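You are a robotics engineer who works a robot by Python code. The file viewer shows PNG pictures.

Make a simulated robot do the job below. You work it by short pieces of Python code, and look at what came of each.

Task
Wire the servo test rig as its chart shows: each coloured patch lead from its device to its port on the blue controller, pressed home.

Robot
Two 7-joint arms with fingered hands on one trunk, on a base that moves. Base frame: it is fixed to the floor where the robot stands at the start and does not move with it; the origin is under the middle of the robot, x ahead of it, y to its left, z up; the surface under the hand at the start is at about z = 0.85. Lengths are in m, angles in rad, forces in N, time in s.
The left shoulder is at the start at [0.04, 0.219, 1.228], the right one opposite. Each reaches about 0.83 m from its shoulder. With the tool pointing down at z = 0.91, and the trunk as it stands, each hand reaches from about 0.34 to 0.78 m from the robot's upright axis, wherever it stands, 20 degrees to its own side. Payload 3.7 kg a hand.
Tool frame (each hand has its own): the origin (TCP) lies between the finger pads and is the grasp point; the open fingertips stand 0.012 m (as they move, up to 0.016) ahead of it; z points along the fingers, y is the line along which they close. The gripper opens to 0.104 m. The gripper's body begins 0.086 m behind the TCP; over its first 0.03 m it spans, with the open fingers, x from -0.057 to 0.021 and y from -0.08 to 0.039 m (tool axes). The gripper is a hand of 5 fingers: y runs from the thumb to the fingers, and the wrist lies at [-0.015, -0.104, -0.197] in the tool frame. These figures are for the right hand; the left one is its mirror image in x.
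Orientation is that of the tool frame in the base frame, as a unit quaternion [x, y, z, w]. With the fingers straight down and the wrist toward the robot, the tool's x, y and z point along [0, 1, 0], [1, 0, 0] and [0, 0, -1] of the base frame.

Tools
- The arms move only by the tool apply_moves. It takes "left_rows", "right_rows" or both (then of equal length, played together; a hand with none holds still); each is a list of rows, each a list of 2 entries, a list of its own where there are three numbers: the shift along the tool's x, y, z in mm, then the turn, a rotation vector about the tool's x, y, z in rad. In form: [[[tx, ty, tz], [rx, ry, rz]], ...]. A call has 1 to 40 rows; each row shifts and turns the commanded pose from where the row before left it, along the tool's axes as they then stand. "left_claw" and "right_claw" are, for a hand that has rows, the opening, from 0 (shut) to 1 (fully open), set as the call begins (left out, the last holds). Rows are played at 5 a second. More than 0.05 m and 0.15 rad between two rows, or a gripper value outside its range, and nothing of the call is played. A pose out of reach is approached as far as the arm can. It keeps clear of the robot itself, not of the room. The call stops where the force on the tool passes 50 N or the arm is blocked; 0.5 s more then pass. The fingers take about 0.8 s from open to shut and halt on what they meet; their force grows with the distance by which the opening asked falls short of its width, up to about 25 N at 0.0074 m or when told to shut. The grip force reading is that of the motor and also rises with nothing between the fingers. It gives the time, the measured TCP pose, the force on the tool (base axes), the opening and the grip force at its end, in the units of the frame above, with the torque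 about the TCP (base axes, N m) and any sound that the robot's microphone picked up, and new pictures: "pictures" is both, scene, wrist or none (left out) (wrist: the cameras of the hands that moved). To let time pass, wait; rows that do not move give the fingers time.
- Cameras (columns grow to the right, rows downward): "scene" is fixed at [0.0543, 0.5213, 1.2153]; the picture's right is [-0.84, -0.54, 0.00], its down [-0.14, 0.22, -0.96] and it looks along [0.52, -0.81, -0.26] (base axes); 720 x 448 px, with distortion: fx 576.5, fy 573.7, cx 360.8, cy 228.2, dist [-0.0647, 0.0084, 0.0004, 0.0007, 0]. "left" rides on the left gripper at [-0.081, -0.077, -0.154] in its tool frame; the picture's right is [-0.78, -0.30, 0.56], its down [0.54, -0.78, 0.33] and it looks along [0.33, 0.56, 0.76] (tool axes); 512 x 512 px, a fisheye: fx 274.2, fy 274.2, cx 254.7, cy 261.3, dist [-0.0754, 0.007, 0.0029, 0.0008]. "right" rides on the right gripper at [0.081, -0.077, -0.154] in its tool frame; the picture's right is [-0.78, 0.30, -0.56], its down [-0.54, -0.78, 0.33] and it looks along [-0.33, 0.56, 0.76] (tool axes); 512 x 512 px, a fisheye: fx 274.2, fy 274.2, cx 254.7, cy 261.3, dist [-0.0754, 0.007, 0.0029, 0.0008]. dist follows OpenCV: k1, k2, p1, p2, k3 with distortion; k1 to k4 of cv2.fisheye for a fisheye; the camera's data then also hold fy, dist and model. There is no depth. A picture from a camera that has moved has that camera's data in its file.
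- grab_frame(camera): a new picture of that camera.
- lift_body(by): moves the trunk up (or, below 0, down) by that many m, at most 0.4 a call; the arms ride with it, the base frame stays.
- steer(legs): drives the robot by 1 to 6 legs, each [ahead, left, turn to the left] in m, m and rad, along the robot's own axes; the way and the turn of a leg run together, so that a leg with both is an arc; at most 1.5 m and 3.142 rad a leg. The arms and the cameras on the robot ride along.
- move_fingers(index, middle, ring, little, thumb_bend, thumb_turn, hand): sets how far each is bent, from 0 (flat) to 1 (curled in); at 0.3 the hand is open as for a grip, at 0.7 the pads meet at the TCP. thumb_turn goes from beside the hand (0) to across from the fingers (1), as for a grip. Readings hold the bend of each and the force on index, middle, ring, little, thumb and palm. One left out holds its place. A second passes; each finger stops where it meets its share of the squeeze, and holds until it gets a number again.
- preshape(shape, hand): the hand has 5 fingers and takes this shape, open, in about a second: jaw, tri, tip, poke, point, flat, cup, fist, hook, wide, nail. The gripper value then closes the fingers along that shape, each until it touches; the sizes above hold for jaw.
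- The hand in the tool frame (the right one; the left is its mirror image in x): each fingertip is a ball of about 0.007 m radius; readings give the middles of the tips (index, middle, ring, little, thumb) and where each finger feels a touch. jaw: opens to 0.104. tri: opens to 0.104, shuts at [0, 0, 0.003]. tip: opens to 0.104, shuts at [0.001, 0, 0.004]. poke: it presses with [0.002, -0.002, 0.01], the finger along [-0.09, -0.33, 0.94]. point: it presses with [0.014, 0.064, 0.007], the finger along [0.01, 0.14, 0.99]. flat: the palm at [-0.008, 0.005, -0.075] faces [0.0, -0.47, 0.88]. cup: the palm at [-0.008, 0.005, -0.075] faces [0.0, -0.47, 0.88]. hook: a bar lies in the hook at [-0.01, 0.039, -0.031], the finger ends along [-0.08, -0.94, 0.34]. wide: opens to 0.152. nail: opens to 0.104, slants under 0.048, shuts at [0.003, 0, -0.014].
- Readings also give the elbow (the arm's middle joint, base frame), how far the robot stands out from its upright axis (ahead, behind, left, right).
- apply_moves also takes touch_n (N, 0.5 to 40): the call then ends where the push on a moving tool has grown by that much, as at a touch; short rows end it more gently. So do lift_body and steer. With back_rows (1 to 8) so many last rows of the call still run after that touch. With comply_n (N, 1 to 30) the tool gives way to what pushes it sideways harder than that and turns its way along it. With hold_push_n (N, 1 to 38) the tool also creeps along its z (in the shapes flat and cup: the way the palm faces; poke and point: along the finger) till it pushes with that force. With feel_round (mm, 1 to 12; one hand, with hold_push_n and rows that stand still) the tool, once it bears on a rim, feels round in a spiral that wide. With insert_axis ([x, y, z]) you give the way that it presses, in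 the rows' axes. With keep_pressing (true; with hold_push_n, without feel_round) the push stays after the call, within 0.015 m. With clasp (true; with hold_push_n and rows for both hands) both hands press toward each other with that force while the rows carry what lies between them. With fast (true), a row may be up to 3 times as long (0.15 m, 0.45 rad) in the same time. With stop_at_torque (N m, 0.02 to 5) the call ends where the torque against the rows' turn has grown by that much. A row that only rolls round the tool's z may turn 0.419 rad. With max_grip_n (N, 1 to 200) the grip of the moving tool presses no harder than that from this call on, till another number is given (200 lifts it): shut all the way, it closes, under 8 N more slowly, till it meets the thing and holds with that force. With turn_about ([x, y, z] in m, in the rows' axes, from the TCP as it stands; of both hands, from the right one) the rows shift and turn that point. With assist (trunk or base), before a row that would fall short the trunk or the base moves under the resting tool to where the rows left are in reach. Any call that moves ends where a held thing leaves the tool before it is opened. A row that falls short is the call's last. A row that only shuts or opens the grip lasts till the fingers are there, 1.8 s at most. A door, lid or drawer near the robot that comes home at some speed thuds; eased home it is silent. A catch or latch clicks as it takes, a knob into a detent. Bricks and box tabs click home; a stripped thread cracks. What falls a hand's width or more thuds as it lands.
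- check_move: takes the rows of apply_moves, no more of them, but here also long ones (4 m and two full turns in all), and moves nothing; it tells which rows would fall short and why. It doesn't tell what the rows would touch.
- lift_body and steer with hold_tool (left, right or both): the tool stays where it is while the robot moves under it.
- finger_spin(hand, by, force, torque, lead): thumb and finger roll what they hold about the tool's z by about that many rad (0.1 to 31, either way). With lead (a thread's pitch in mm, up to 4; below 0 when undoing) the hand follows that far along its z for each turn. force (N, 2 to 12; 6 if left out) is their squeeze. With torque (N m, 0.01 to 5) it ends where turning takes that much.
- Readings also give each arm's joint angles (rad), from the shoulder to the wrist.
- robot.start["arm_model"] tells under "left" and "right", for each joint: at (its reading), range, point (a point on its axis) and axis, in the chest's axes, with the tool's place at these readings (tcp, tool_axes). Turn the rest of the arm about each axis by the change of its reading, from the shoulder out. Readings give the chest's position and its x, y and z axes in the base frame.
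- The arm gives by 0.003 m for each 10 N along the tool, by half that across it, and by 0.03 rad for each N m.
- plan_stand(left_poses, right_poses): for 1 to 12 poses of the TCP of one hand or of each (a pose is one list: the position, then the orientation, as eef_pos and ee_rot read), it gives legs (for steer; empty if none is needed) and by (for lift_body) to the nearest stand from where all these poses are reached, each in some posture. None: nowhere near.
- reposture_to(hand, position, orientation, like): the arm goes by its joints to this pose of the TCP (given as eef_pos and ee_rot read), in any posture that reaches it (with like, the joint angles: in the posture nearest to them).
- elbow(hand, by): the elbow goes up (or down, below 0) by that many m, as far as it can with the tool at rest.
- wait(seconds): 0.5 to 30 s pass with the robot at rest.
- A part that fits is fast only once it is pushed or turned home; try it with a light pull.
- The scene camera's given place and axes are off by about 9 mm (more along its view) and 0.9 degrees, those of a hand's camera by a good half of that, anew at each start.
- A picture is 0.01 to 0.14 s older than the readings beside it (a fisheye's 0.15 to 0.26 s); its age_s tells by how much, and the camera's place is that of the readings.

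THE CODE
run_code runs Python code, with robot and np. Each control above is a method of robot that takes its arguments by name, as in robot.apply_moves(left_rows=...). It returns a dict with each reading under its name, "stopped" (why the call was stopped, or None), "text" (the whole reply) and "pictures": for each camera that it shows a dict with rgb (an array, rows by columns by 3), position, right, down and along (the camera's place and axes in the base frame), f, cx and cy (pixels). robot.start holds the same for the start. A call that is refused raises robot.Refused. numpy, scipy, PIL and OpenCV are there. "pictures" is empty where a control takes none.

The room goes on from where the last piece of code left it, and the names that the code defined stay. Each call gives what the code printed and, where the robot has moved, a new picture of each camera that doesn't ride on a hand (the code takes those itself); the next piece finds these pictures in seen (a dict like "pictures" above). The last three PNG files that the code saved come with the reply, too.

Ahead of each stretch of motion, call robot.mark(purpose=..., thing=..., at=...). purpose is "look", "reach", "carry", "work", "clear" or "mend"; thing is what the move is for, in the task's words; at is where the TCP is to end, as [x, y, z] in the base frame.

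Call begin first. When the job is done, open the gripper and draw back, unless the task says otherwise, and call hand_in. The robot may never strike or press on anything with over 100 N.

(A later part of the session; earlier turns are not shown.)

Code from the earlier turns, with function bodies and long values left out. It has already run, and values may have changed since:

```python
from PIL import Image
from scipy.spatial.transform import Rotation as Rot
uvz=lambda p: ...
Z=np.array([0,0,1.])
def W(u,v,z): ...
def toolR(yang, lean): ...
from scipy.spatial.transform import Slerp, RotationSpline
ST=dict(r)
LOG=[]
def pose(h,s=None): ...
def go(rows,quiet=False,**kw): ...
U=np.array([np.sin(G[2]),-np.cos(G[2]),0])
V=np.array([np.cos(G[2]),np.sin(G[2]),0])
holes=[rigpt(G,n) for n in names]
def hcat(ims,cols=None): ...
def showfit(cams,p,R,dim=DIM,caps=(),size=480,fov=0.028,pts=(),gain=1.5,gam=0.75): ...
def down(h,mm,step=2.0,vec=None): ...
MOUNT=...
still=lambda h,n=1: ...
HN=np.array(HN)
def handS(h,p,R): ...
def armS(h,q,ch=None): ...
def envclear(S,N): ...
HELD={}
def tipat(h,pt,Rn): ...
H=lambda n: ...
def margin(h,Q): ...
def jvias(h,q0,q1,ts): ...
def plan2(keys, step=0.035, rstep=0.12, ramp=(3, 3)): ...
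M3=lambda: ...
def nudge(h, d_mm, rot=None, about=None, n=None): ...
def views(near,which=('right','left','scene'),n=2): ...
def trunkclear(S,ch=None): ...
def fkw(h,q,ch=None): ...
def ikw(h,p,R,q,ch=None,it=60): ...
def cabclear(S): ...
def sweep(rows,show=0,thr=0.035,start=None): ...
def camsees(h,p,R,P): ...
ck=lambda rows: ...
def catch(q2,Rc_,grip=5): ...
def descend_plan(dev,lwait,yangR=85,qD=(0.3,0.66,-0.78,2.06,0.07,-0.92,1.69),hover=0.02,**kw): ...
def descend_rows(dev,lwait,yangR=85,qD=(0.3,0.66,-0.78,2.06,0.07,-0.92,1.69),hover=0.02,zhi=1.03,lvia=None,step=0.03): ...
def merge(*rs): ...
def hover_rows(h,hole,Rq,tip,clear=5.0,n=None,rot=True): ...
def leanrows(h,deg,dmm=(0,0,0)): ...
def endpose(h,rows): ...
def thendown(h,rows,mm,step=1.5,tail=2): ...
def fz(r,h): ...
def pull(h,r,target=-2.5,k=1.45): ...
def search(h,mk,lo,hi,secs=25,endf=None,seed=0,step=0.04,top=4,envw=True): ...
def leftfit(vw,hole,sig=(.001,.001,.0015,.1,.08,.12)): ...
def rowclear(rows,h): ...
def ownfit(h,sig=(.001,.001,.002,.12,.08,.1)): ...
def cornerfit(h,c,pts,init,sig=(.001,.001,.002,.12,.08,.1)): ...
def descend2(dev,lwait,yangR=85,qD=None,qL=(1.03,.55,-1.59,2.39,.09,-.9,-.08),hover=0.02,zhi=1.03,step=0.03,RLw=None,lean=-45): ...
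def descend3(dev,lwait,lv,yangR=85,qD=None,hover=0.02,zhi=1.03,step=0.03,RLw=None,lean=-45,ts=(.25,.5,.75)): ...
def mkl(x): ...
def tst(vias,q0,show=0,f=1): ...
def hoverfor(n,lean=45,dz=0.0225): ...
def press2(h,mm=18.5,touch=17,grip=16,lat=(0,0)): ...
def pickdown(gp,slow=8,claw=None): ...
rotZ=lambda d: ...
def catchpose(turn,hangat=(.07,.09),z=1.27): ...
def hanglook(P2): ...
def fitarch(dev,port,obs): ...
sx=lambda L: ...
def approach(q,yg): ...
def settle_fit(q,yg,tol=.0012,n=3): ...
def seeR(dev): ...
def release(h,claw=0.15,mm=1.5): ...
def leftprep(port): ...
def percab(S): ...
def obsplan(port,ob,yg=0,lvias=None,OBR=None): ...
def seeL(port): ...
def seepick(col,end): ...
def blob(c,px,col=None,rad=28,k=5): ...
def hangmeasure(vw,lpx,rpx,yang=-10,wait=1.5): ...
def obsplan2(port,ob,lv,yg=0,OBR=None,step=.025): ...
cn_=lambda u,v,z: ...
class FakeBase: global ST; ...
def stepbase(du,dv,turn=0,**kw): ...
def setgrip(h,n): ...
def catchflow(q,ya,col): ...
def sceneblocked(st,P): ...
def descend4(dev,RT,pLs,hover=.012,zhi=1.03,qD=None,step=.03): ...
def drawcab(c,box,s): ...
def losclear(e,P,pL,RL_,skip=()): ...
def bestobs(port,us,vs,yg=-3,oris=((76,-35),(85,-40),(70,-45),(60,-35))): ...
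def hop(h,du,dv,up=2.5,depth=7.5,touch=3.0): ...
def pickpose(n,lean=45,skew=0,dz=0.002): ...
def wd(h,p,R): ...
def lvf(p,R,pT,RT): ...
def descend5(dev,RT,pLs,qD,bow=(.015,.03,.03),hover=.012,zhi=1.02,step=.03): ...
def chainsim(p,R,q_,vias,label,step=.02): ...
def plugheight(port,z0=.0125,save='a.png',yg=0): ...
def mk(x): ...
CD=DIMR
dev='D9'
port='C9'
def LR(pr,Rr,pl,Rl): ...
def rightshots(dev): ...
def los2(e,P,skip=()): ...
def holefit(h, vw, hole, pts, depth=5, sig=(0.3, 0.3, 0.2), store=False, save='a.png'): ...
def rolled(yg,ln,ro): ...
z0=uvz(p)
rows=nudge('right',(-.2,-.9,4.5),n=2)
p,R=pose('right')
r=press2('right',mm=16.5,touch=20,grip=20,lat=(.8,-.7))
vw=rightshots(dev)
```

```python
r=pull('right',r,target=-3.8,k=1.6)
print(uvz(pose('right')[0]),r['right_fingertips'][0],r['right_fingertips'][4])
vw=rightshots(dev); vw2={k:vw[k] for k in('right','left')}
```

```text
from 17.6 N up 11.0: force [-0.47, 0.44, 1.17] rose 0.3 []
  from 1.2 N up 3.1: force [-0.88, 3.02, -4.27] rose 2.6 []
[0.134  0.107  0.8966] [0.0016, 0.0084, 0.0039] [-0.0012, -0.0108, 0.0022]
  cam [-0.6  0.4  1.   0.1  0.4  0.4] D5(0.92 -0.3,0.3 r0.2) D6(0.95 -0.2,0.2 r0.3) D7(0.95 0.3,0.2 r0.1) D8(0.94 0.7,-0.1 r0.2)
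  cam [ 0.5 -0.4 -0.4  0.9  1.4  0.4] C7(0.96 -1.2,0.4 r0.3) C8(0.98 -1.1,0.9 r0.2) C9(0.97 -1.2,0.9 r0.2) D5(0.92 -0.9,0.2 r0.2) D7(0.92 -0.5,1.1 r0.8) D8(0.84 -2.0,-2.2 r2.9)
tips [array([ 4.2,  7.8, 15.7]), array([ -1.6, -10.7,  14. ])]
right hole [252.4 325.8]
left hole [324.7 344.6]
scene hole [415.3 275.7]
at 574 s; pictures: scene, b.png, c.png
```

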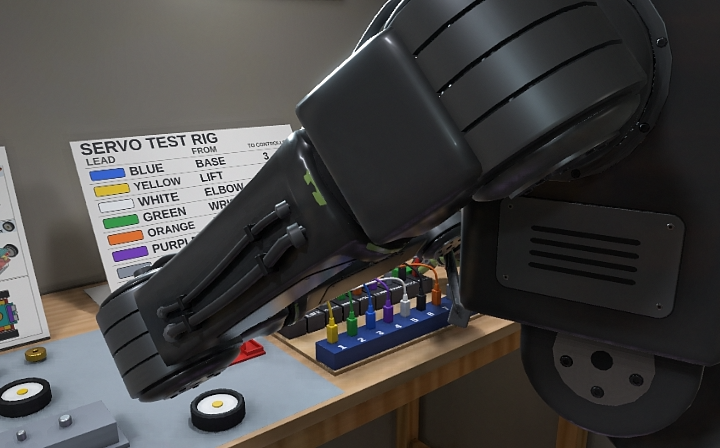

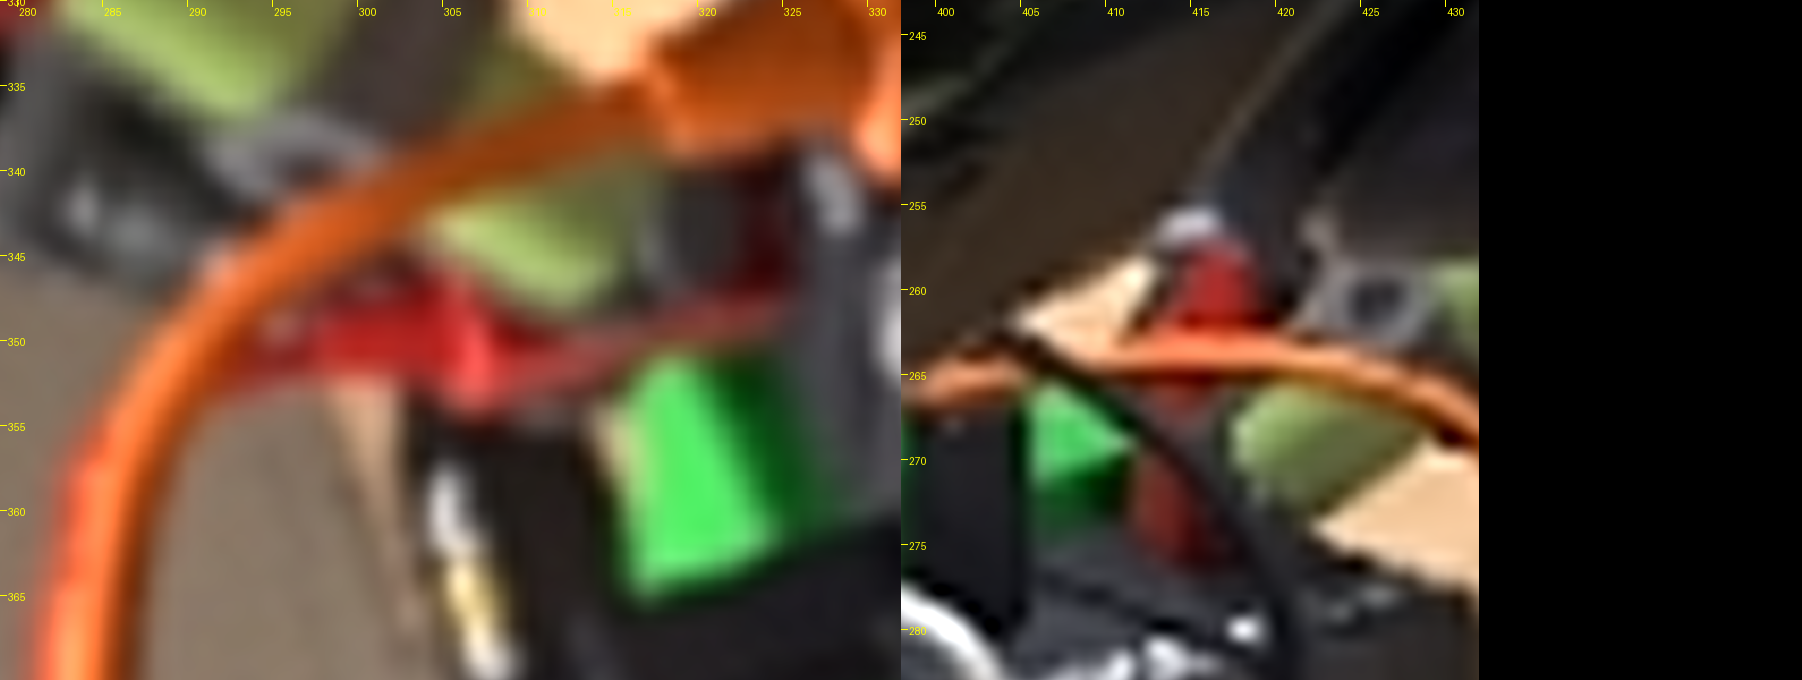

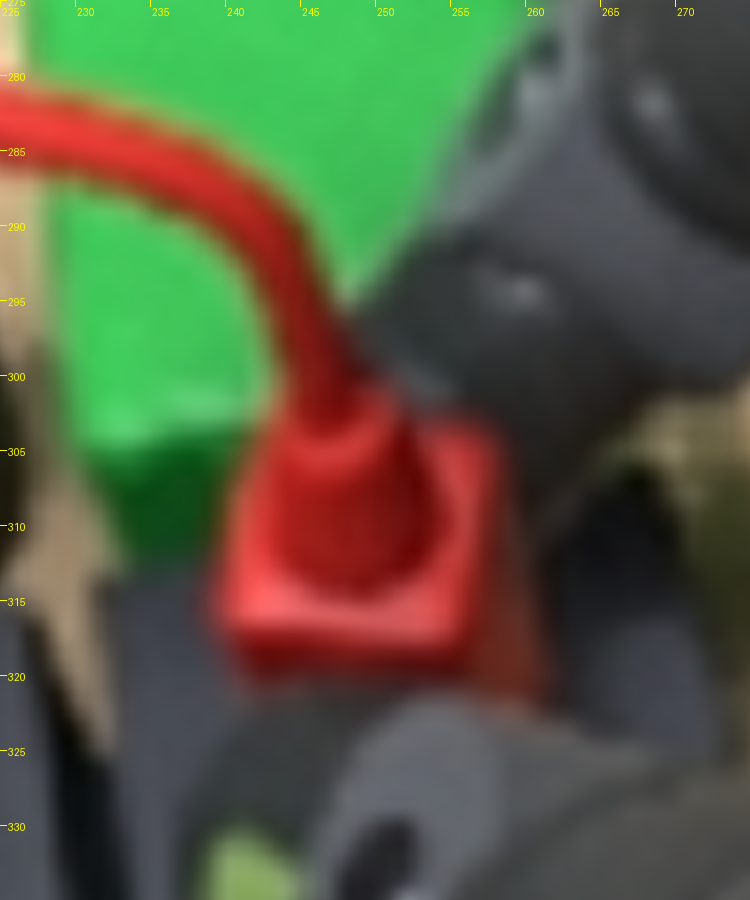

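```python
leftprep(port)
print(ST['left_fingertips'],ST['left_finger forces'])
print(bestobs(port,(.16,.18,.2,.22),(.1,.12,.14,.16),yg=-11,oris=((62,-45),(70,-45),(62,-38),(76,-40),(55,-45)))[:12])
```

```text
cam [ 0.4 -0.4 -0.8  1.3  1.4  0.2] C5(0.96 -1.7,0.3 r0.3) C6(0.97 -1.4,0.8 r0.2) C7(0.96 -1.2,0.5 r0.3) C8(0.98 -1.1,0.9 r0.1) C9(0.97 -1.2,0.9 r0.1) D7(0.92 -0.5,1.1 r0.9) D8(0.84 -2.0,-2.2 r2.9)
left plug: change [-0.4  0.2 -0.6] [-1.9  8.  -2.3] score -133 | axis [ 0.068  0.118 -0.991] | tip-hole mm [-53.5 -12.7  46.6] | in tool [-1.9  0.   6.3] [-0.78 -0.06  0.62]
[[-0.0014, 0.0081, 0.004], [0.0083, -0.0029, -0.0576], [0.0246, -0.0038, -0.065], [0.037, -0.0058, -0.0704], [-0.0008, -0.0109, 0.0037]] [12.3, 0.0, 0.0, 0.0, 12.5, 0.0]
[(np.float64(5.5), 0.16, 0.16, 0.95, (62, -38), 249, 0.25), (np.float64(5.2), 0.16, 0.16, 0.97, (62, -38), 244, 0.27), (np.float64(4.5), 0.18, 0.16, 0.95, (62, -38), 253, 0.26), (np.float64(4.5), 0.16, 0.16, 0.95, (55, -45), 254, 0.25), (np.float64(4.2), 0.18, 0.16, 0.97, (62, -38), 246, 0.28), (np.float64(4.2), 0.16, 0.16, 0.97, (55, -45), 248, 0.27), (np.float64(4.2), 0.16, 0.16, 0.95, (76, -40), 247, 0.26), (np.float64(4.0), 0.16, 0.14, 0.95, (62, -38), 231, 0.25), (np.float64(3.9), 0.16, 0.16, 0.97, (76, -40), 241, 0.28), (np.float64(3.9), 0.16, 0.16, 0.95, (62, -45), 253, 0.25), (np.float64(3.8), 0.2, 0.16, 0.95, (62, -38), 257, 0.26), (np.float64(3.8), 0.16, 0.14, 0.97, (62, -38), 227, 0.27)]
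at 574 s; pictures: a.png
```

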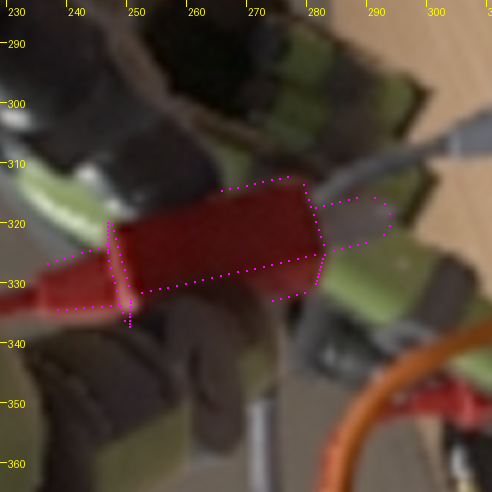

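```python
pT,RT=tipat('left',H(port)+Z*.007,toolR(-11,-55)); print(np.round(M3()@RT,2),uvz(pT))
qL,ok=ikw('left',pT,RT,np.array(ST['left_joint angles'])); SL=np.vstack([handS('left',pT,RT),armS('left',qL)])
for dz in(0,-.017): print(ok,np.round(qL,2),'trunk %.3f'%trunkclear(np.vstack([handS('left',pT+Z*dz,RT),armS('left',qL)[6:]])),cabclear(handS('left',pT+Z*dz,RT)),sorted(envclear(handS('left',pT+Z*dz,RT),HN))[:3])
out=[]; q0=np.array(ST['right_joint angles']); eL=pT+RT@MOUNT['left'][0]; dL=H(port)-eL; dL/=np.linalg.norm(dL)
for yg in(62,75,90,105):
  for ln in(-40,-50,-60,-70):
    R_=toolR(yg,ln)
    for u in(.16,.18,.2):
      for v in(.1,.13,.16,.19):
        for z in(.93,.95):
            p_=W(u,v,z); e=p_+R_@MOUNT['right'][0]; px=camsees('right',p_,R_,H(port)+Z*.01); rad=np.linalg.norm(px-[255,261])
            if rad>245: continue
            cl=min(losclear(e,H(port)+Z*dz,pT,RT) for dz in(0,.008))
            if cl<.003: continue
            d=H(port)-e; dist=np.linalg.norm(d); d/=dist
            out.append((round(cl*1000,1),u,v,z,yg,ln,int(rad),round(float(dist),2),'elev %.0f'%np.degrees(np.arcsin(-d[2])),'ang %.0f'%np.degrees(np.arccos(d@dL))))
out=sorted(out,reverse=True); print(len(out))
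for o in out[:25]:
    qq,ok=ikw('right',W(*o[1:4]),toolR(*o[4:6]),q0); S=np.vstack([handS('right',W(*o[1:4]),toolR(*o[4:6])),armS('right',qq)]); N=np.r_[HN,['arm']*(len(S)-len(HN))]
    print(*o,ok,np.round(qq,2),sorted(envclear(S,N))[:1],LR(W(*o[1:4]),toolR(*o[4:6]),pT,RT)[0])
```

```text
[[ 0.08  0.98  0.18]
 [ 0.62 -0.19  0.76]
 [ 0.78  0.06 -0.62]] [ 0.1272 -0.0036  0.9138]
True [ 0.81 -0.15 -1.61  1.76  0.15 -0.89 -0.31] trunk 0.045 (0.007, 'grey', np.int64(16)) [(0.024, 'ctrl', 'thumb'), (0.054, 'table', 'thumb'), (0.08, 'dev', 'thumb')]
True [ 0.81 -0.15 -1.61  1.76  0.15 -0.89 -0.31] trunk 0.045 (0.006, 'grey', np.int64(17)) [(0.007, 'ctrl', 'thumb'), (0.037, 'table', 'thumb'), (0.076, 'dev', 'thumb')]
114
11.4 0.2 0.19 0.93 105 -70 232 0.31 elev 35 ang 123 True [ 0.52  1.3  -1.02  1.11 -0.04  1.07  2.46] [(0.049, 'table', 'little')] 0.179
11.2 0.18 0.19 0.93 105 -70 238 0.3 elev 37 ang 123 True [ 0.58  1.32 -1.11  1.18 -0.    1.    2.44] [(0.049, 'table', 'little')] 0.174
10.5 0.2 0.19 0.95 105 -70 228 0.32 elev 38 ang 121 False [ 2.17  1.72 -2.54  1.57  2.83 -0.81 -0.39] [(0.027, 'wall', 'arm')] 0.182
10.3 0.18 0.19 0.95 105 -70 234 0.31 elev 40 ang 120 False [ 2.16  1.7  -2.54  1.62  2.83 -0.75 -0.38] [(0.028, 'wall', 'arm')] 0.177
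10.2 0.2 0.16 0.93 105 -70 210 0.3 elev 37 ang 120 True [ 0.45  1.4  -1.06  1.25  0.09  1.02  2.36] [(0.049, 'table', 'little')] 0.151
10.1 0.16 0.19 0.95 105 -70 241 0.3 elev 42 ang 119 False [ 2.15  1.68 -2.54  1.67  2.83 -0.69 -0.36] [(0.029, 'wall', 'arm')] 0.173
10.0 0.2 0.19 0.93 105 -60 237 0.3 elev 41 ang 119 False [ 2.09  1.63 -2.54  1.55  2.83 -0.72 -0.49] [(0.032, 'wall', 'arm')] 0.179
9.9 0.18 0.16 0.93 105 -70 216 0.28 elev 39 ang 119 True [ 0.49  1.4  -1.11  1.32  0.1   0.95  2.35] [(0.047, 'bat', 'index')] 0.145
9.8 0.18 0.19 0.93 105 -60 242 0.29 elev 43 ang 118 False [ 2.08  1.61 -2.54  1.6   2.83 -0.66 -0.47] [(0.033, 'wall', 'arm')] 0.174
9.5 0.16 0.16 0.93 105 -70 223 0.27 elev 42 ang 118 True [ 0.55  1.4  -1.17  1.38  0.12  0.89  2.34] [(0.038, 'bat', 'index')] 0.141
9.3 0.2 0.16 0.95 105 -70 207 0.31 elev 40 ang 117 True [ 0.34  1.44 -0.9   1.3   0.05  1.01  2.41] [(0.045, 'wall', 'arm')] 0.155
9.2 0.2 0.19 0.95 105 -60 231 0.32 elev 44 ang 116 False [ 2.12  1.63 -2.54  1.54  2.83 -0.76 -0.47] [(0.032, 'wall', 'arm')] 0.182
9.0 0.2 0.13 0.93 105 -70 186 0.29 elev 39 ang 116 True [ 0.43  1.49 -1.16  1.37  0.22  1.    2.23] [(0.041, 'wall', 'arm')] 0.124
8.9 0.18 0.19 0.95 105 -60 237 0.3 elev 46 ang 115 False [ 2.11  1.61 -2.54  1.59  2.83 -0.7  -0.45] [(0.034, 'wall', 'arm')] 0.177
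8.9 0.18 0.16 0.95 105 -70 213 0.3 elev 42 ang 116 True [ 0.37  1.44 -0.94  1.37  0.05  0.94  2.41] [(0.045, 'wall', 'arm')] 0.148
8.8 0.2 0.19 0.93 105 -50 242 0.29 elev 46 ang 115 True [ 0.69  1.46 -1.15  1.39  2.83 -0.76 -0.6 ] [(0.046, 'wall', 'arm')] 0.18
8.8 0.16 0.19 0.95 105 -60 242 0.29 elev 48 ang 114 True [ 0.38  1.38 -0.76  1.41  2.82 -0.79 -0.5 ] [(0.05, 'wall', 'arm')] 0.173
8.6 0.2 0.16 0.93 105 -60 214 0.29 elev 43 ang 115 False [ 2.08  1.69 -2.54  1.59  2.83 -0.75 -0.53] [(0.028, 'wall', 'arm')] 0.151
8.5 0.18 0.13 0.93 105 -70 191 0.27 elev 41 ang 115 True [ 0.46  1.49 -1.18  1.43  0.22  0.93  2.23] [(0.041, 'wall', 'arm')] 0.116
8.5 0.16 0.16 0.95 105 -70 220 0.28 elev 45 ang 115 True [ 0.42  1.43 -0.99  1.43  0.06  0.87  2.41] [(0.046, 'wall', 'arm')] 0.144
8.4 0.2 0.16 0.93 90 -70 234 0.27 elev 41 ang 114 True [ 0.65  1.54 -1.44  1.52  0.57  0.75  2.03] [(0.037, 'wall', 'arm')] 0.15
8.2 0.18 0.16 0.93 105 -60 219 0.28 elev 45 ang 114 False [ 2.07  1.67 -2.54  1.64  2.83 -0.68 -0.51] [(0.029, 'wall', 'arm')] 0.145
8.0 0.2 0.13 0.95 105 -70 183 0.3 elev 42 ang 113 True [ 0.32  1.53 -1.02  1.42  0.21  0.98  2.27] [(0.037, 'wall', 'arm')] 0.128
7.9 0.2 0.19 0.95 105 -50 237 0.31 elev 49 ang 112 True [ 0.91  1.5  -1.35  1.42  2.83 -0.76 -0.56] [(0.043, 'wall', 'arm')] 0.182
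7.9 0.16 0.16 0.93 105 -60 224 0.27 elev 48 ang 112 False [ 2.06  1.65 -2.54  1.69  2.83 -0.62 -0.49] [(0.03, 'wall', 'arm')] 0.141
at 574 s; pictures: none, as the robot has not moved
```

```python
snaps=[i for i,e in enumerate(LOG) if 'heard: snap' in e.get('text','')]
for i in snaps:
    e=LOG[i]; h='left' if abs(uvz(np.array(e['left_eef_pos']))[1])<.012 and e['left_eef_pos'][2]<.903 else 'right'
    pz=uvz(np.array(e[h+'_eef_pos'])); k=int(round(pz[0]/.0321))+5
    s='%s%d t%.0f:'%('C' if h=='left' else 'D',k,e['time'])
    for e2 in LOG[i:i+6]:
        F=M3()@np.array(e2.get(h+'_mean force') or e2[h+'_contact_force']); R_=Rot.from_quat(e2[h+'_ee_rot']).as_matrix(); t=np.array(e2[h+'_fingertips']); zt=(np.array(e2[h+'_eef_pos'])+R_@(t[0]+t[4])/2)[2]
        s+=' [z%.1f F%.1f lat%.1f%s]'%((zt-.88)*1000,F[2],np.hypot(F[0],F[1]),' POP' if 'heard: pop' in e2['text'] else '')
        if e2[h+'_finger forces'][0]<2 or 'heard: pop' in e2['text']: break
    print(s)
```

```text
D1 t47: [z11.8 F10.4 lat2.5] [z14.4 F2.0 lat2.3] [z14.2 F-4.5 lat3.3] [z14.5 F1.1 lat1.5]
C3 t66: [z12.1 F12.4 lat0.8] [z13.2 F-4.4 lat1.5] [z13.0 F2.3 lat0.8]
D2 t111: [z11.4 F14.1 lat1.4] [z25.7 F-0.3 lat0.9 POP]
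D2 t126: [z12.7 F14.0 lat2.4] [z13.9 F-0.1 lat2.6] [z14.3 F-2.4 lat2.6] [z13.0 F1.1 lat0.7]
C1 t140: [z13.0 F12.2 lat2.4] [z14.9 F0.3 lat1.0] [z15.4 F-3.8 lat2.4] [z12.8 F1.2 lat0.4]
D3 t182: [z10.6 F14.0 lat0.5] [z11.0 F-1.8 lat4.8] [z11.2 F1.1 lat0.6]
C5 t197: [z12.5 F14.6 lat2.6] [z12.7 F2.3 lat1.2] [z14.5 F-4.3 lat1.6] [z16.8 F-0.3 lat0.2]
D4 t238: [z11.0 F14.7 lat0.7] [z12.1 F-2.2 lat3.5] [z12.6 F-0.6 lat0.4]
C2 t250: [z11.0 F13.6 lat2.3] [z14.1 F-2.8 lat0.6] [z12.7 F1.2 lat2.0]
D5 t290: [z15.2 F13.8 lat2.9] [z17.3 F-3.0 lat1.9] [z15.9 F0.3 lat0.5]
C7 t308: [z13.9 F11.0 lat1.6] [z14.6 F-0.7 lat3.1] [z15.1 F-2.7 lat3.0] [z15.3 F0.1 lat0.7]
D6 t353: [z12.8 F11.4 lat1.4] [z14.5 F0.3 lat0.7] [z17.0 F-2.1 lat0.9] [z14.8 F0.9 lat0.8]
C4 t369: [z11.2 F13.0 lat0.8] [z12.8 F0.7 lat0.3] [z13.8 F-5.2 lat1.8] [z11.1 F-0.2 lat1.1]
D7 t410: [z15.9 F9.8 lat2.2] [z16.9 F-3.9 lat0.6] [z15.9 F-0.6 lat0.2]
C8 t422: [z14.4 F9.9 lat3.0] [z16.6 F-2.6 lat1.0] [z14.2 F-0.2 lat1.9]
D8 t464: [z12.3 F10.8 lat1.3] [z14.9 F-4.9 lat1.4] [z12.9 F0.9 lat0.7]
C6 t491: [z17.9 F10.4 lat0.2] [z17.3 F0.2 lat2.5] [z18.4 F-0.2 lat1.6] [z21.4 F-1.2 lat0.5] [z25.1 F0.2 lat0.3] [z33.6 F0.7 lat0.6 POP]
C6 t503: [z15.6 F14.7 lat1.7] [z18.9 F0.4 lat1.1] [z17.2 F-1.7 lat1.7] [z18.4 F-5.0 lat1.9] [z16.6 F2.4 lat1.0]
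D9 t563: [z13.6 F5.5 lat2.5] [z14.0 F-0.4 lat2.8] [z16.6 F-1.3 lat3.2] [z21.8 F-1.3 lat2.7 POP]
D9 t572: [z13.5 F17.6 lat1.7] [z12.6 F1.2 lat0.6] [z14.5 F-4.3 lat3.1]
at 574 s; pictures: none, as the robot has not moved
```

```python
qB=np.array([0.8,.95,-.93,1.41,2.02,-1.35,-.64])
def ownlos(e,P,p_,R_):
    S=handS('right',p_,R_); S=S[HN!='cam']; d=P-e; t=np.clip((S[:,:3]-e)@d/(d@d),0,1)
    return (np.linalg.norm(e+t[:,None]*d-S[:,:3],axis=1)-S[:,3]).min()
out=[]
for yg in(115,125,135,150,166):
  for ln in(-35,-45,-55):
    R_=toolR(yg,ln)
    for u in(.12,.15,.18):
      for v in(.13,.16):
        for z in(.95,):
            p_=W(u,v,z); e=p_+R_@MOUNT['right'][0]; px=camsees('right',p_,R_,H(port)+Z*.01); rad=np.linalg.norm(px-[255,261])
            if rad>240: continue
            cl=min(losclear(e,H(port)+Z*dz,pT,RT) for dz in(0,.008)); own=min(ownlos(e,H(port)+Z*dz,p_,R_) for dz in(0,.03))
            if cl<.003 or own<.004: continue
            qq,ok=ikw('right',p_,R_,qB)
            if not ok: continue
            S=np.vstack([handS('right',p_,R_),armS('right',qq)]); N=np.r_[HN,['arm']*(len(S)-len(HN))]
            d=H(port)-e; dist=np.linalg.norm(d); d/=dist
            out.append((round(cl*1000,1),round(own*1000),u,v,z,yg,ln,int(rad),round(float(dist),2),'elev %.0f'%np.degrees(np.arcsin(-d[2])),'ang %.0f'%np.degrees(np.arccos(d@dL)),np.round(qq,2),'mg %.2f'%margin('right',qq[None]).min(),sorted(envclear(S,N))[0]))
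out=sorted(out,key=lambda o:-o[0]); print(len(out))
for o in out[:40]: print(*o)
```

```text
87
12.7 54 0.12 0.16 0.95 166 -55 149 0.33 elev 44 ang 117 [ 1.07  0.76 -0.97  0.6   2.14 -1.95 -0.82] mg 0.06 (0.05, 'sonar', 'index')
12.4 54 0.15 0.16 0.95 166 -55 132 0.33 elev 42 ang 119 [ 1.17  0.78 -1.28  0.47  2.33 -1.98 -0.95] mg 0.03 (0.056, 'bat', 'index')
11.4 54 0.12 0.16 0.95 150 -55 176 0.31 elev 46 ang 115 [ 0.88  0.96 -0.87  0.94  2.29 -1.64 -0.6 ] mg 0.36 (0.05, 'sonar', 'index')
11.4 53 0.12 0.13 0.95 166 -55 135 0.31 elev 47 ang 114 [ 0.94  0.89 -0.94  0.9   2.22 -1.85 -0.71] mg 0.16 (0.05, 'sonar', 'index')
11.2 54 0.12 0.16 0.95 166 -45 159 0.31 elev 49 ang 112 [ 1.01  0.88 -0.93  0.89  2.12 -1.79 -0.79] mg 0.22 (0.049, 'sonar', 'index')
11.1 54 0.15 0.16 0.95 150 -55 159 0.32 elev 44 ang 118 [ 0.89  0.97 -0.87  0.85  2.28 -1.72 -0.66] mg 0.29 (0.056, 'bat', 'index')
11.1 54 0.18 0.16 0.95 150 -55 144 0.33 elev 42 ang 120 [ 0.92  0.97 -0.87  0.73  2.26 -1.8  -0.72] mg 0.20 (0.062, 'bat', 'index')
11.1 48 0.15 0.13 0.95 166 -55 115 0.32 elev 45 ang 116 [ 0.95  0.91 -0.94  0.82  2.21 -1.91 -0.78] mg 0.10 (0.056, 'bat', 'index')
11.0 45 0.18 0.13 0.95 166 -55 98 0.33 elev 43 ang 119 [ 0.98  0.92 -0.97  0.72  2.2  -1.98 -0.85] mg 0.03 (0.062, 'bat', 'index')
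10.9 54 0.15 0.16 0.95 166 -45 142 0.32 elev 47 ang 115 [ 1.02  0.9  -0.93  0.82  2.11 -1.85 -0.86] mg 0.16 (0.055, 'bat', 'index')
10.7 54 0.18 0.16 0.95 166 -45 129 0.33 elev 45 ang 117 [ 1.04  0.91 -0.93  0.72  2.08 -1.91 -0.93] mg 0.09 (0.061, 'bat', 'index')
9.9 54 0.12 0.16 0.95 135 -55 198 0.3 elev 50 ang 112 [ 0.67  1.13 -0.78  1.21  2.39 -1.32 -0.47] mg 0.47 (0.051, 'sonar', 'index')
9.9 54 0.12 0.16 0.95 150 -45 183 0.3 elev 52 ang 110 [ 0.84  1.05 -0.85  1.14  2.21 -1.51 -0.6 ] mg 0.50 (0.05, 'sonar', 'index')
9.8 54 0.18 0.16 0.95 135 -55 171 0.32 elev 44 ang 117 [ 0.68  1.16 -0.78  1.03  2.42 -1.48 -0.58] mg 0.44 (0.062, 'bat', 'index')
9.8 52 0.12 0.13 0.95 150 -55 158 0.29 elev 50 ang 112 [ 0.77  1.07 -0.84  1.14  2.34 -1.55 -0.57] mg 0.45 (0.05, 'sonar', 'index')
9.7 54 0.15 0.16 0.95 135 -55 183 0.31 elev 47 ang 115 [ 0.67  1.15 -0.78  1.13  2.41 -1.4  -0.52] mg 0.45 (0.056, 'bat', 'index')
9.7 53 0.18 0.13 0.95 150 -55 125 0.32 elev 45 ang 116 [ 0.78  1.1  -0.84  0.97  2.35 -1.7  -0.68] mg 0.30 (0.062, 'bat', 'index')
9.7 54 0.12 0.13 0.95 166 -45 142 0.3 elev 53 ang 109 [ 0.91  0.99 -0.9   1.11  2.17 -1.71 -0.73] mg 0.30 (0.05, 'sonar', 'index')
9.6 54 0.15 0.16 0.95 150 -45 168 0.31 elev 50 ang 112 [ 0.84  1.07 -0.84  1.07  2.22 -1.57 -0.66] mg 0.44 (0.055, 'bat', 'index')
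9.6 53 0.15 0.13 0.95 150 -55 140 0.3 elev 48 ang 114 [ 0.77  1.09 -0.84  1.06  2.35 -1.62 -0.62] mg 0.38 (0.056, 'bat', 'index')
9.6 54 0.12 0.16 0.95 166 -35 170 0.3 elev 54 ang 107 [ 0.96  0.98 -0.89  1.12  2.07 -1.64 -0.79] mg 0.37 (0.049, 'sonar', 'index')
9.5 54 0.18 0.16 0.95 150 -45 155 0.32 elev 47 ang 115 [ 0.85  1.08 -0.83  0.98  2.22 -1.64 -0.72] mg 0.37 (0.061, 'bat', 'index')
9.3 54 0.15 0.13 0.95 166 -45 123 0.31 elev 51 ang 111 [ 0.91  1.02 -0.89  1.05  2.17 -1.76 -0.79] mg 0.25 (0.055, 'bat', 'index')
9.2 54 0.15 0.16 0.95 166 -35 154 0.31 elev 52 ang 110 [ 0.95  1.01 -0.88  1.06  2.07 -1.69 -0.85] mg 0.32 (0.055, 'bat', 'index')
9.2 54 0.18 0.13 0.95 166 -45 109 0.32 elev 48 ang 114 [ 0.91  1.03 -0.89  0.97  2.16 -1.82 -0.85] mg 0.18 (0.061, 'bat', 'index')
9.1 54 0.18 0.16 0.95 166 -35 143 0.32 elev 49 ang 113 [ 0.96  1.03 -0.87  0.99  2.07 -1.75 -0.92] mg 0.26 (0.061, 'bat', 'index')
8.8 54 0.18 0.16 0.95 125 -55 186 0.31 elev 46 ang 115 [ 0.51  1.28 -0.72  1.21  2.55 -1.24 -0.53] mg 0.32 (0.063, 'bat', 'index')
8.7 53 0.12 0.16 0.95 125 -55 211 0.29 elev 52 ang 110 [ 0.53  1.24 -0.73  1.37  2.47 -1.08 -0.41] mg 0.39 (0.052, 'sonar', 'index')
8.6 54 0.15 0.16 0.95 125 -55 198 0.3 elev 49 ang 112 [ 0.51  1.27 -0.73  1.3   2.52 -1.15 -0.47] mg 0.35 (0.056, 'bat', 'index')
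8.5 54 0.12 0.16 0.95 135 -45 203 0.29 elev 55 ang 107 [ 0.67  1.21 -0.78  1.36  2.28 -1.2  -0.45] mg 0.58 (0.051, 'sonar', 'index')
8.4 54 0.12 0.16 0.95 150 -35 191 0.29 elev 57 ang 104 [ 0.81  1.13 -0.83  1.32  2.12 -1.37 -0.59] mg 0.64 (0.05, 'sonar', 'index')
8.2 54 0.15 0.16 0.95 135 -45 190 0.3 elev 53 ang 109 [ 0.65  1.23 -0.77  1.29  2.32 -1.26 -0.51] mg 0.54 (0.055, 'bat', 'index')
8.2 54 0.18 0.16 0.95 135 -45 179 0.31 elev 50 ang 112 [ 0.64  1.25 -0.75  1.21  2.35 -1.33 -0.58] mg 0.52 (0.062, 'bat', 'index')
8.2 54 0.18 0.13 0.95 135 -55 149 0.31 elev 47 ang 113 [ 0.55  1.27 -0.75  1.2   2.51 -1.38 -0.6 ] mg 0.35 (0.062, 'bat', 'index')
8.1 54 0.12 0.13 0.95 150 -45 164 0.29 elev 56 ang 106 [ 0.74  1.15 -0.82  1.31  2.26 -1.42 -0.57] mg 0.58 (0.049, 'sonar', 'index')
8.0 51 0.12 0.13 0.95 135 -55 179 0.28 elev 53 ang 108 [ 0.56  1.23 -0.76  1.36  2.46 -1.23 -0.48] mg 0.40 (0.05, 'sonar', 'index')
8.0 52 0.15 0.13 0.95 135 -55 162 0.29 elev 50 ang 111 [ 0.55  1.25 -0.76  1.29  2.49 -1.3  -0.54] mg 0.37 (0.056, 'bat', 'index')
7.9 54 0.15 0.16 0.95 150 -35 178 0.3 elev 55 ang 107 [ 0.8   1.16 -0.82  1.26  2.15 -1.42 -0.66] mg 0.59 (0.055, 'bat', 'index')
7.8 54 0.18 0.16 0.95 150 -35 167 0.31 elev 52 ang 110 [ 0.79  1.18 -0.8   1.19  2.17 -1.48 -0.73] mg 0.53 (0.061, 'bat', 'index')
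7.8 54 0.15 0.13 0.95 150 -45 147 0.3 elev 53 ang 109 [ 0.73  1.17 -0.81  1.25  2.28 -1.48 -0.64] mg 0.52 (0.055, 'bat', 'index')
at 574 s; pictures: none, as the robot has not moved
```

```python
p,R=pose('right'); pl,Rl=pose('left'); q0=np.array(ST['right_joint angles'])
ob=W(.15,.15,.95); OB=toolR(140,-45); qO,ok=ikw('right',ob,OB,qB); print(ok,np.round(qO,2))
p1=p-R[:,2]*.03+Z*.002; p2=W(.165,.105,.945); R2=toolR(68,-47); q2,ok=ikw('right',p2,R2,q0); print(ok,np.round(q2,2))
vr=[(p1,R),(p2,R2)]+jvias('right',q2,qO,(.2,.4,.6,.8))+[(ob,OB)]
for a,b in vr: print(np.round(uvz(a),3),np.round(M3()@b[:,2],2))
slL=Slerp([0,1],Rot.from_matrix([Rl,RT])); rl=lambda t:slL(t).as_matrix()
vl=[(pl+U*.0005,Rl),(pl+U*.003-V*.001,Rl),(W(.085,-.024,.954),rl(.1)),(W(.105,-.026,.953),rl(.35)),(W(.122,-.02,.946),rl(.7)),(W(.128,-.009,.93),rl(.95)),(pT,RT)]
rows=plan2(dict(right=vr,left=vl),step=.03,rstep=.11); st=sweep(rows,show=2); print(ck(rows))
def heldclear(rows,h):
    p,R=pose(h); out=[]
    for t,rv in rows[h+'_rows']:
        p=p+R@np.array(t)/1000; R=R@Rot.from_rotvec(rv).as_matrix(); c=p+R@HELD[h][0]; a=R@HELD[h][1][:,2]
        S=np.c_[[c+a*s for s in(-.018,-.008,0,.008,.019)],[.004,.0075,.0075,.0075,.003]]; out.append(cabclear(S)[0])
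    return out
print(heldclear(rows,'left')); print(rowclear(rows,'left'))
```

```text
True [ 0.68  1.21 -0.78  1.27  2.31 -1.34 -0.56]
True [ 0.67  1.82 -1.44  2.28  2.64  0.43 -0.09]
[0.151 0.096 0.921] [-0.62  0.35 -0.7 ]
[0.165 0.105 0.945] [-0.68  0.27 -0.68]
[0.136 0.131 0.939] [-0.71  0.07 -0.7 ]
[0.121 0.149 0.938] [-0.68 -0.11 -0.73]
[0.121 0.159 0.94 ] [-0.61 -0.27 -0.75]
[0.131 0.16  0.945] [-0.53 -0.41 -0.74]
[0.15 0.15 0.95] [-0.45 -0.54 -0.71]
   0 True sep 0.146 [ 0.6   1.62 -1.48  2.3   2.65  0.76 -0.19] [ 0.92  0.1  -1.62  2.02  0.21 -0.73 -0.38]
   2 True sep 0.146 [ 0.62  1.77 -1.46  2.33  2.64  0.62 -0.13] [ 0.92  0.1  -1.62  2.02  0.2  -0.73 -0.38]
   4 True sep 0.159 [ 0.7   1.78 -1.41  2.18  2.56  0.24 -0.06] [ 0.91  0.08 -1.62  2.02  0.2  -0.75 -0.37]
   6 True sep 0.165 [ 0.66  1.68 -1.28  2.06  2.54  0.03 -0.17] [ 0.9   0.04 -1.62  2.01  0.19 -0.79 -0.36]
   8 True sep 0.175 [ 0.72  1.59 -1.23  1.9   2.5  -0.25 -0.26] [ 0.88 -0.03 -1.62  1.97  0.18 -0.86 -0.34]
   10 True sep 0.180 [ 0.78  1.49 -1.18  1.72  2.48 -0.55 -0.37] [ 0.86 -0.1  -1.61  1.9   0.18 -0.92 -0.32]
   12 True sep 0.171 [ 0.84  1.39 -1.15  1.54  2.45 -0.86 -0.47] [ 0.84 -0.15 -1.6   1.82  0.17 -0.93 -0.3 ]
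   14 True sep 0.163 [ 0.89  1.3  -1.13  1.35  2.45 -1.15 -0.58] [ 0.82 -0.15 -1.61  1.77  0.16 -0.9  -0.3 ]
   16 True sep 0.159 [ 0.91  1.26 -1.12  1.27  2.45 -1.27 -0.63] [ 0.82 -0.15 -1.62  1.76  0.15 -0.89 -0.29]
  rows 17 near: [(0.007, 'l:lead', 'grey', 'thumb', 16), (0.013, 'r:bat', 'index', 0), (0.013, 'r:dev', 'thumb', 0), (0.024, 'l:ctrl', 'thumb', 16), (0.027, 'r:wall', 'arm', 2), (0.028, 'r:lead', 'black', 'thumb', 0)]
  end right [ 0.91  1.26 -1.12  1.27  2.45 -1.27 -0.63] elbow [ 0.38 -0.08  1.15] min margin 0.18
  end left [ 0.82 -0.15 -1.62  1.76  0.15 -0.89 -0.29] elbow [-0.3  -0.14  1.  ] min margin 0.25
  sep [0.15 0.16 0.17 0.18 0.17 0.16]
every row is in reach
[0.011, 0.012, 0.012, 0.015, 0.016, 0.017, 0.017, 0.018, 0.021, 0.024, 0.026, 0.026, 0.025, 0.024, 0.023, 0.023, 0.023]
[(0.011, 'or', 'thu'), (0.011, 'or', 'thu'), (0.012, 'or', 'thu'), (0.013, 'or', 'thu'), (0.016, 'or', 'thu'), (0.019, 'or', 'thu'), (0.022, 'or', 'thu'), (0.022, 'gr', 'thu'), (0.023, 'gr', 'thu'), (0.024, 'gr', 'thu'), (0.023, 'gr', 'thu'), (0.021, 'gr', 'thu'), (0.017, 'gr', 'thu'), (0.013, 'gr', 'thu'), (0.01, 'gr', 'thu'), (0.008, 'gr', 'thu'), (0.007, 'gr', 'thu')]
at 574 s; pictures: scene
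```

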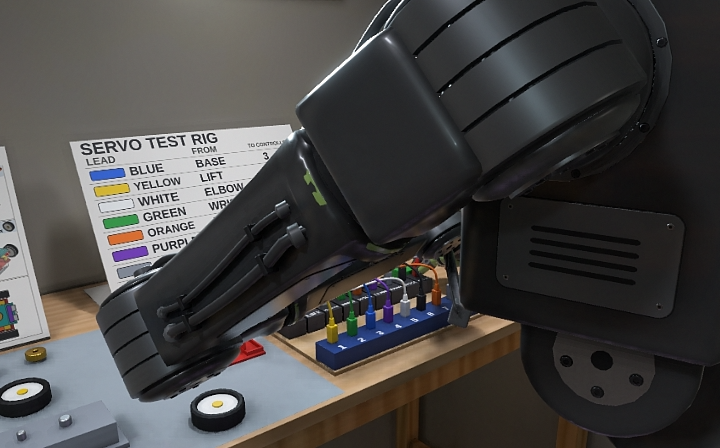

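```python
jv=jvias('right',q2,qO,(.2,.4,.6,.8))
pos=[W(.162,.128,.948),W(.156,.146,.949),W(.152,.156,.95),W(.152,.159,.95)]; ob=W(.155,.158,.95)
vr=[(p1,R),(p2,R2)]+[(a,b[1]) for a,b in zip(pos,jv)]+[(ob,OB)]
rows=plan2(dict(right=vr,left=vl),step=.03,rstep=.11); st=sweep(rows,show=1); print(robot.check_move(**rows)['text'])
```

```text
0 True sep 0.146 [ 0.6   1.62 -1.48  2.3   2.65  0.76 -0.19] [ 0.92  0.1  -1.62  2.02  0.21 -0.73 -0.38]
   1 True sep 0.143 [ 0.6   1.68 -1.49  2.33  2.64  0.74 -0.17] [ 0.92  0.1  -1.62  2.02  0.21 -0.73 -0.38]
   2 True sep 0.146 [ 0.62  1.77 -1.46  2.33  2.64  0.62 -0.13] [ 0.92  0.1  -1.62  2.02  0.2  -0.73 -0.38]
   3 True sep 0.155 [ 0.67  1.82 -1.43  2.26  2.61  0.38 -0.06] [ 0.92  0.09 -1.62  2.02  0.2  -0.73 -0.38]
   4 True sep 0.162 [ 0.74  1.81 -1.45  2.17  2.5   0.2   0.  ] [ 0.91  0.08 -1.62  2.02  0.2  -0.75 -0.37]
   5 True sep 0.167 [ 0.9   1.78 -1.54  2.1   2.36  0.06  0.06] [ 0.91  0.06 -1.62  2.01  0.19 -0.77 -0.37]
   6 True sep 0.172 [ 1.23  1.75 -1.78  2.03  2.32 -0.1  -0.  ] [ 0.9   0.04 -1.62  2.01  0.19 -0.79 -0.36]
   7 True sep 0.176 [ 1.44  1.72 -1.94  1.94  2.42 -0.24 -0.17] [ 0.89  0.01 -1.62  1.99  0.18 -0.82 -0.35]
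   8 True sep 0.179 [ 1.53  1.66 -1.99  1.86  2.52 -0.37 -0.31] [ 0.88 -0.03 -1.62  1.97  0.18 -0.86 -0.34]
   9 True sep 0.180 [ 1.56  1.61 -2.    1.77  2.59 -0.49 -0.42] [ 0.87 -0.07 -1.61  1.94  0.18 -0.89 -0.33]
   10 True sep 0.179 [ 1.57  1.55 -2.    1.68  2.63 -0.61 -0.51] [ 0.86 -0.1  -1.61  1.9   0.18 -0.92 -0.32]
   11 True sep 0.177 [ 1.57  1.49 -2.    1.59  2.67 -0.73 -0.58] [ 0.85 -0.13 -1.6   1.86  0.18 -0.93 -0.31]
   12 True sep 0.173 [ 1.57  1.42 -1.99  1.5   2.7  -0.86 -0.65] [ 0.84 -0.15 -1.6   1.82  0.17 -0.93 -0.3 ]
   13 True sep 0.170 [ 1.55  1.35 -1.99  1.39  2.73 -0.99 -0.72] [ 0.83 -0.15 -1.61  1.79  0.17 -0.92 -0.3 ]
   14 True sep 0.169 [ 1.54  1.3  -1.98  1.31  2.76 -1.09 -0.78] [ 0.82 -0.15 -1.61  1.77  0.16 -0.9  -0.3 ]
   15 True sep 0.168 [ 1.53  1.26 -1.98  1.25  2.78 -1.17 -0.81] [ 0.82 -0.15 -1.61  1.76  0.16 -0.89 -0.3 ]
   16 True sep 0.168 [ 1.52  1.24 -1.98  1.22  2.78 -1.2  -0.83] [ 0.82 -0.15 -1.62  1.76  0.15 -0.89 -0.29]
  rows 17 near: [(0.007, 'l:lead', 'grey', 'thumb', 16), (0.013, 'r:bat', 'index', 0), (0.013, 'r:dev', 'thumb', 0), (0.023, 'r:wall', 'arm', 6), (0.024, 'l:ctrl', 'thumb', 16), (0.028, 'r:lead', 'black', 'thumb', 0)]
  end right [ 1.52  1.24 -1.98  1.22  2.78 -1.2  -0.83] elbow [ 0.37 -0.06  1.2 ] min margin 0.08
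  end left [ 0.82 -0.15 -1.62  1.76  0.15 -0.89 -0.29] elbow [-0.3  -0.14  1.  ] min margin 0.25
  sep [0.15 0.16 0.17 0.18 0.17 0.17]
every row is in reach
left fingertips at the last pose, as now bent (base frame): [[0.387, -0.265, 0.912], [0.355, -0.232, 0.957], [0.361, -0.233, 0.974], [0.364, -0.233, 0.987], [0.396, -0.247, 0.912]]
right fingertips at the last pose, as now bent (base frame): [[0.542, -0.321, 0.951], [0.562, -0.37, 0.988], [0.57, -0.385, 0.981], [0.575, -0.396, 0.976], [0.528, -0.335, 0.95]]
at 574 s; pictures: scene
```

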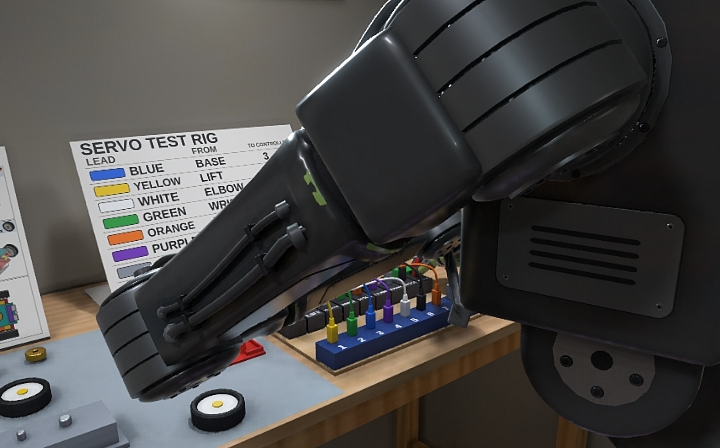

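```python
J=fkw('right',q0)[2]; print([np.round(uvz(j),3) for j in J[:5]], np.linalg.norm(J[3]-J[1]))
ob=W(.17,.16,.95); OB=toolR(138,-45); qO,ok=ikw('right',ob,OB,qB); print(ok,np.round(qO,2))
p2=W(.175,.112,.945); R2=toolR(70,-46); q2,ok=ikw('right',p2,R2,q0); print(ok,np.round(q2,2))
vr=[(p1,R),(p2,R2)]+jvias('right',q2,qO,(.2,.4,.6,.8))+[(ob,OB)]
for a,b in vr: print(np.round(uvz(a),3),np.round(M3()@b[:,2],2))
rows=plan2(dict(right=vr,left=vl),step=.03,rstep=.11); st=sweep(rows,show=2); print(ck(rows))
print(camsees('right',ob,OB,H(port)),losclear(ob+OB@MOUNT['right'][0],H(port),pT,RT))
```

```text
[array([ 0.055, -0.273,  1.213]), array([ 0.121, -0.254,  1.213]), array([ 0.213, -0.229,  1.215]), array([ 0.424, -0.158,  1.204]), array([ 0.366, -0.119,  1.139])] 0.31778043583586096
True [ 0.69  1.21 -0.77  1.2   2.31 -1.37 -0.58]
True [ 0.69  1.83 -1.44  2.23  2.64  0.34 -0.1 ]
[0.151 0.096 0.921] [-0.62  0.35 -0.7 ]
[0.175 0.112 0.945] [-0.68  0.25 -0.69]
[0.152 0.14  0.94 ] [-0.69  0.06 -0.72]
[0.141 0.159 0.94 ] [-0.66 -0.11 -0.74]
[0.143 0.17  0.942] [-0.6  -0.26 -0.76]
[0.153 0.171 0.946] [-0.53 -0.39 -0.75]
[0.17 0.16 0.95] [-0.47 -0.53 -0.71]
   0 True sep 0.146 [ 0.6   1.62 -1.48  2.3   2.66  0.76 -0.19] [ 0.92  0.1  -1.62  2.02  0.21 -0.73 -0.38]
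   2 True sep 0.147 [ 0.62  1.76 -1.47  2.33  2.64  0.62 -0.14] [ 0.92  0.1  -1.62  2.02  0.2  -0.73 -0.38]
   4 True sep 0.170 [ 0.69  1.8  -1.39  2.16  2.58  0.2  -0.08] [ 0.92  0.08 -1.62  2.02  0.2  -0.74 -0.38]
   6 True sep 0.178 [ 0.7   1.7  -1.31  2.02  2.52 -0.01 -0.15] [ 0.9   0.05 -1.62  2.01  0.19 -0.78 -0.36]
   8 True sep 0.187 [ 0.79  1.6  -1.29  1.86  2.5  -0.28 -0.26] [ 0.88 -0.02 -1.62  1.97  0.18 -0.85 -0.34]
   10 True sep 0.192 [ 0.84  1.5  -1.24  1.67  2.49 -0.58 -0.38] [ 0.86 -0.1  -1.61  1.9   0.17 -0.91 -0.32]
   12 True sep 0.184 [ 0.9   1.4  -1.2   1.47  2.48 -0.89 -0.5 ] [ 0.84 -0.15 -1.6   1.82  0.17 -0.93 -0.3 ]
   14 True sep 0.177 [ 0.94  1.3  -1.19  1.27  2.49 -1.18 -0.62] [ 0.82 -0.15 -1.61  1.77  0.16 -0.9  -0.3 ]
   16 True sep 0.173 [ 0.95  1.27 -1.18  1.2   2.49 -1.3  -0.67] [ 0.82 -0.15 -1.62  1.76  0.15 -0.89 -0.29]
  rows 17 near: [(0.007, 'l:lead', 'grey', 'thumb', 16), (0.013, 'r:dev', 'thumb', 0), (0.014, 'r:bat', 'index', 0), (0.024, 'l:ctrl', 'thumb', 16), (0.026, 'r:wall', 'arm', 4), (0.028, 'r:lead', 'black', 'thumb', 0)]
  end right [ 0.95  1.27 -1.18  1.2   2.49 -1.3  -0.67] elbow [ 0.38 -0.08  1.15] min margin 0.18
  end left [ 0.82 -0.15 -1.62  1.76  0.15 -0.89 -0.29] elbow [-0.3  -0.14  1.  ] min margin 0.25
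  sep [0.15 0.16 0.18 0.19 0.18 0.17]
every row is in reach
[116. 369.] 0.012603172382354876
at 574 s; pictures: scene
```

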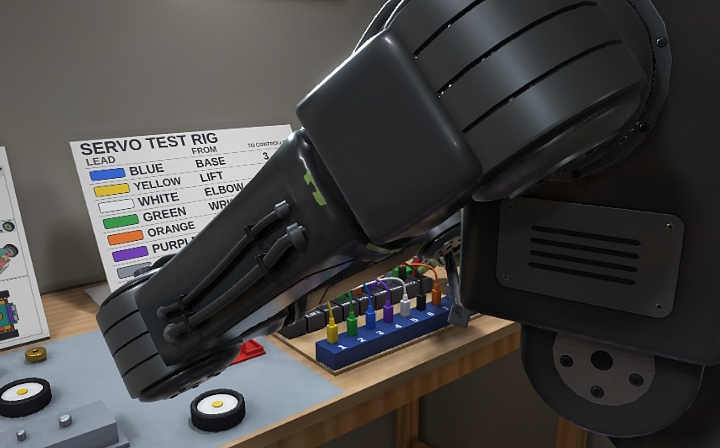

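```python
d0=R.T@(M3().T@np.array([-1.3,0,-2.8])); z_=[[0,0,0],[0,0,0]]
rows2={'right_rows':[[list(map(float,d0)),[0,0,0]],z_]+rows['right_rows'],'left_rows':[z_,z_]+rows['left_rows']}
robot.mark(purpose='carry',thing='red patch lead plug to PWR',at=[float(x) for x in pT])
r=go(rows2,right_claw=0.19)
vw=views(H(port))
Image.fromarray(np.hstack([vw['left']['rgb'],vw['right']['rgb']]).astype(np.uint8)).resize((1792,896),Image.BICUBIC).save('c.png')
q,Rq,tip=leftfit(vw,port)
hcat(showfit([vw['left'],vw['right']],q,Rq,CD,size=700,fov=0.03,gain=1.4,pts=holes)).save('a.png')
```

```text
t 578.6 stopped: None
  > left_touch: [[-0.0009, 0.0047, 0.0033], -, -, -, [0.0003, -0.0052, 0.0035]]
  > left joints allow a turn about the tool's z of: [0.873, -0.698]
  > right joints allow a turn about the tool's z of: [2.967, -0.873]
  right uvz [0.1681 0.1608 0.9507] F [-0.3  0.5 -0.7] T [0.01 0.   0.  ] open 0.0198 grip 0.0 ff [0.0, 0.0, 0.1, 0.1, 0.0, 0.0] 
     q [0.937, 1.274, -1.157, 1.222, 2.477, -1.281, -0.654] elbow [ 0.384 -0.086  1.157] tips [0.0002, 0.0172, 0.0036] [-0.0003, -0.0188, 0.0031]
  left uvz [ 0.1262 -0.0042  0.9151] F [ 0.8 -0.5 -0.3] T [0. 0. 0.] open 0.0059 grip 12.1 ff [12.5, 0.0, 0.0, 0.1, 12.4, 0.1] 
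     q [0.813, -0.136, -1.611, 1.78, 0.15, -0.895, -0.298] elbow [-0.301 -0.141  0.999] tips [-0.0014, 0.0081, 0.004] [-0.0008, -0.0109, 0.0037]
  cam [-0.5 -0.2  0.5  0.4  0.1 -0.1] C6(0.72 0.4,-0.3 r0.7) C7(0.95 -0.2,0.4 r0.2) D7(0.91 0.2,0.3 r0.1) D8(0.93 0.3,0.3 r0.1) D9(0.89 0.7,0.7 r0.4)
  cam [ 1.8 -1.  -0.4  1.2  0.8 -0. ] C5(0.94 -3.8,1.8 r0.1) C6(0.95 -3.8,1.8 r0.1) C7(0.95 -3.4,1.8 r0.1) C8(0.85 -3.1,2.1 r0.2) C9(0.89 -3.0,1.8 r0.2) D7(0.92 -2.0,1.2 r0.2)
left plug: change [0.8 0.3 0.9] [ 1.1 -4.8 -0.3] score -180 | axis [-0.031 -0.081 -0.996] | tip-hole mm [-1.4 -2.2  6.1] | in tool [-2.1  0.2  7.5] [-0.83 -0.07  0.55]
at 579 s; pictures: scene, c.png, a.png
```

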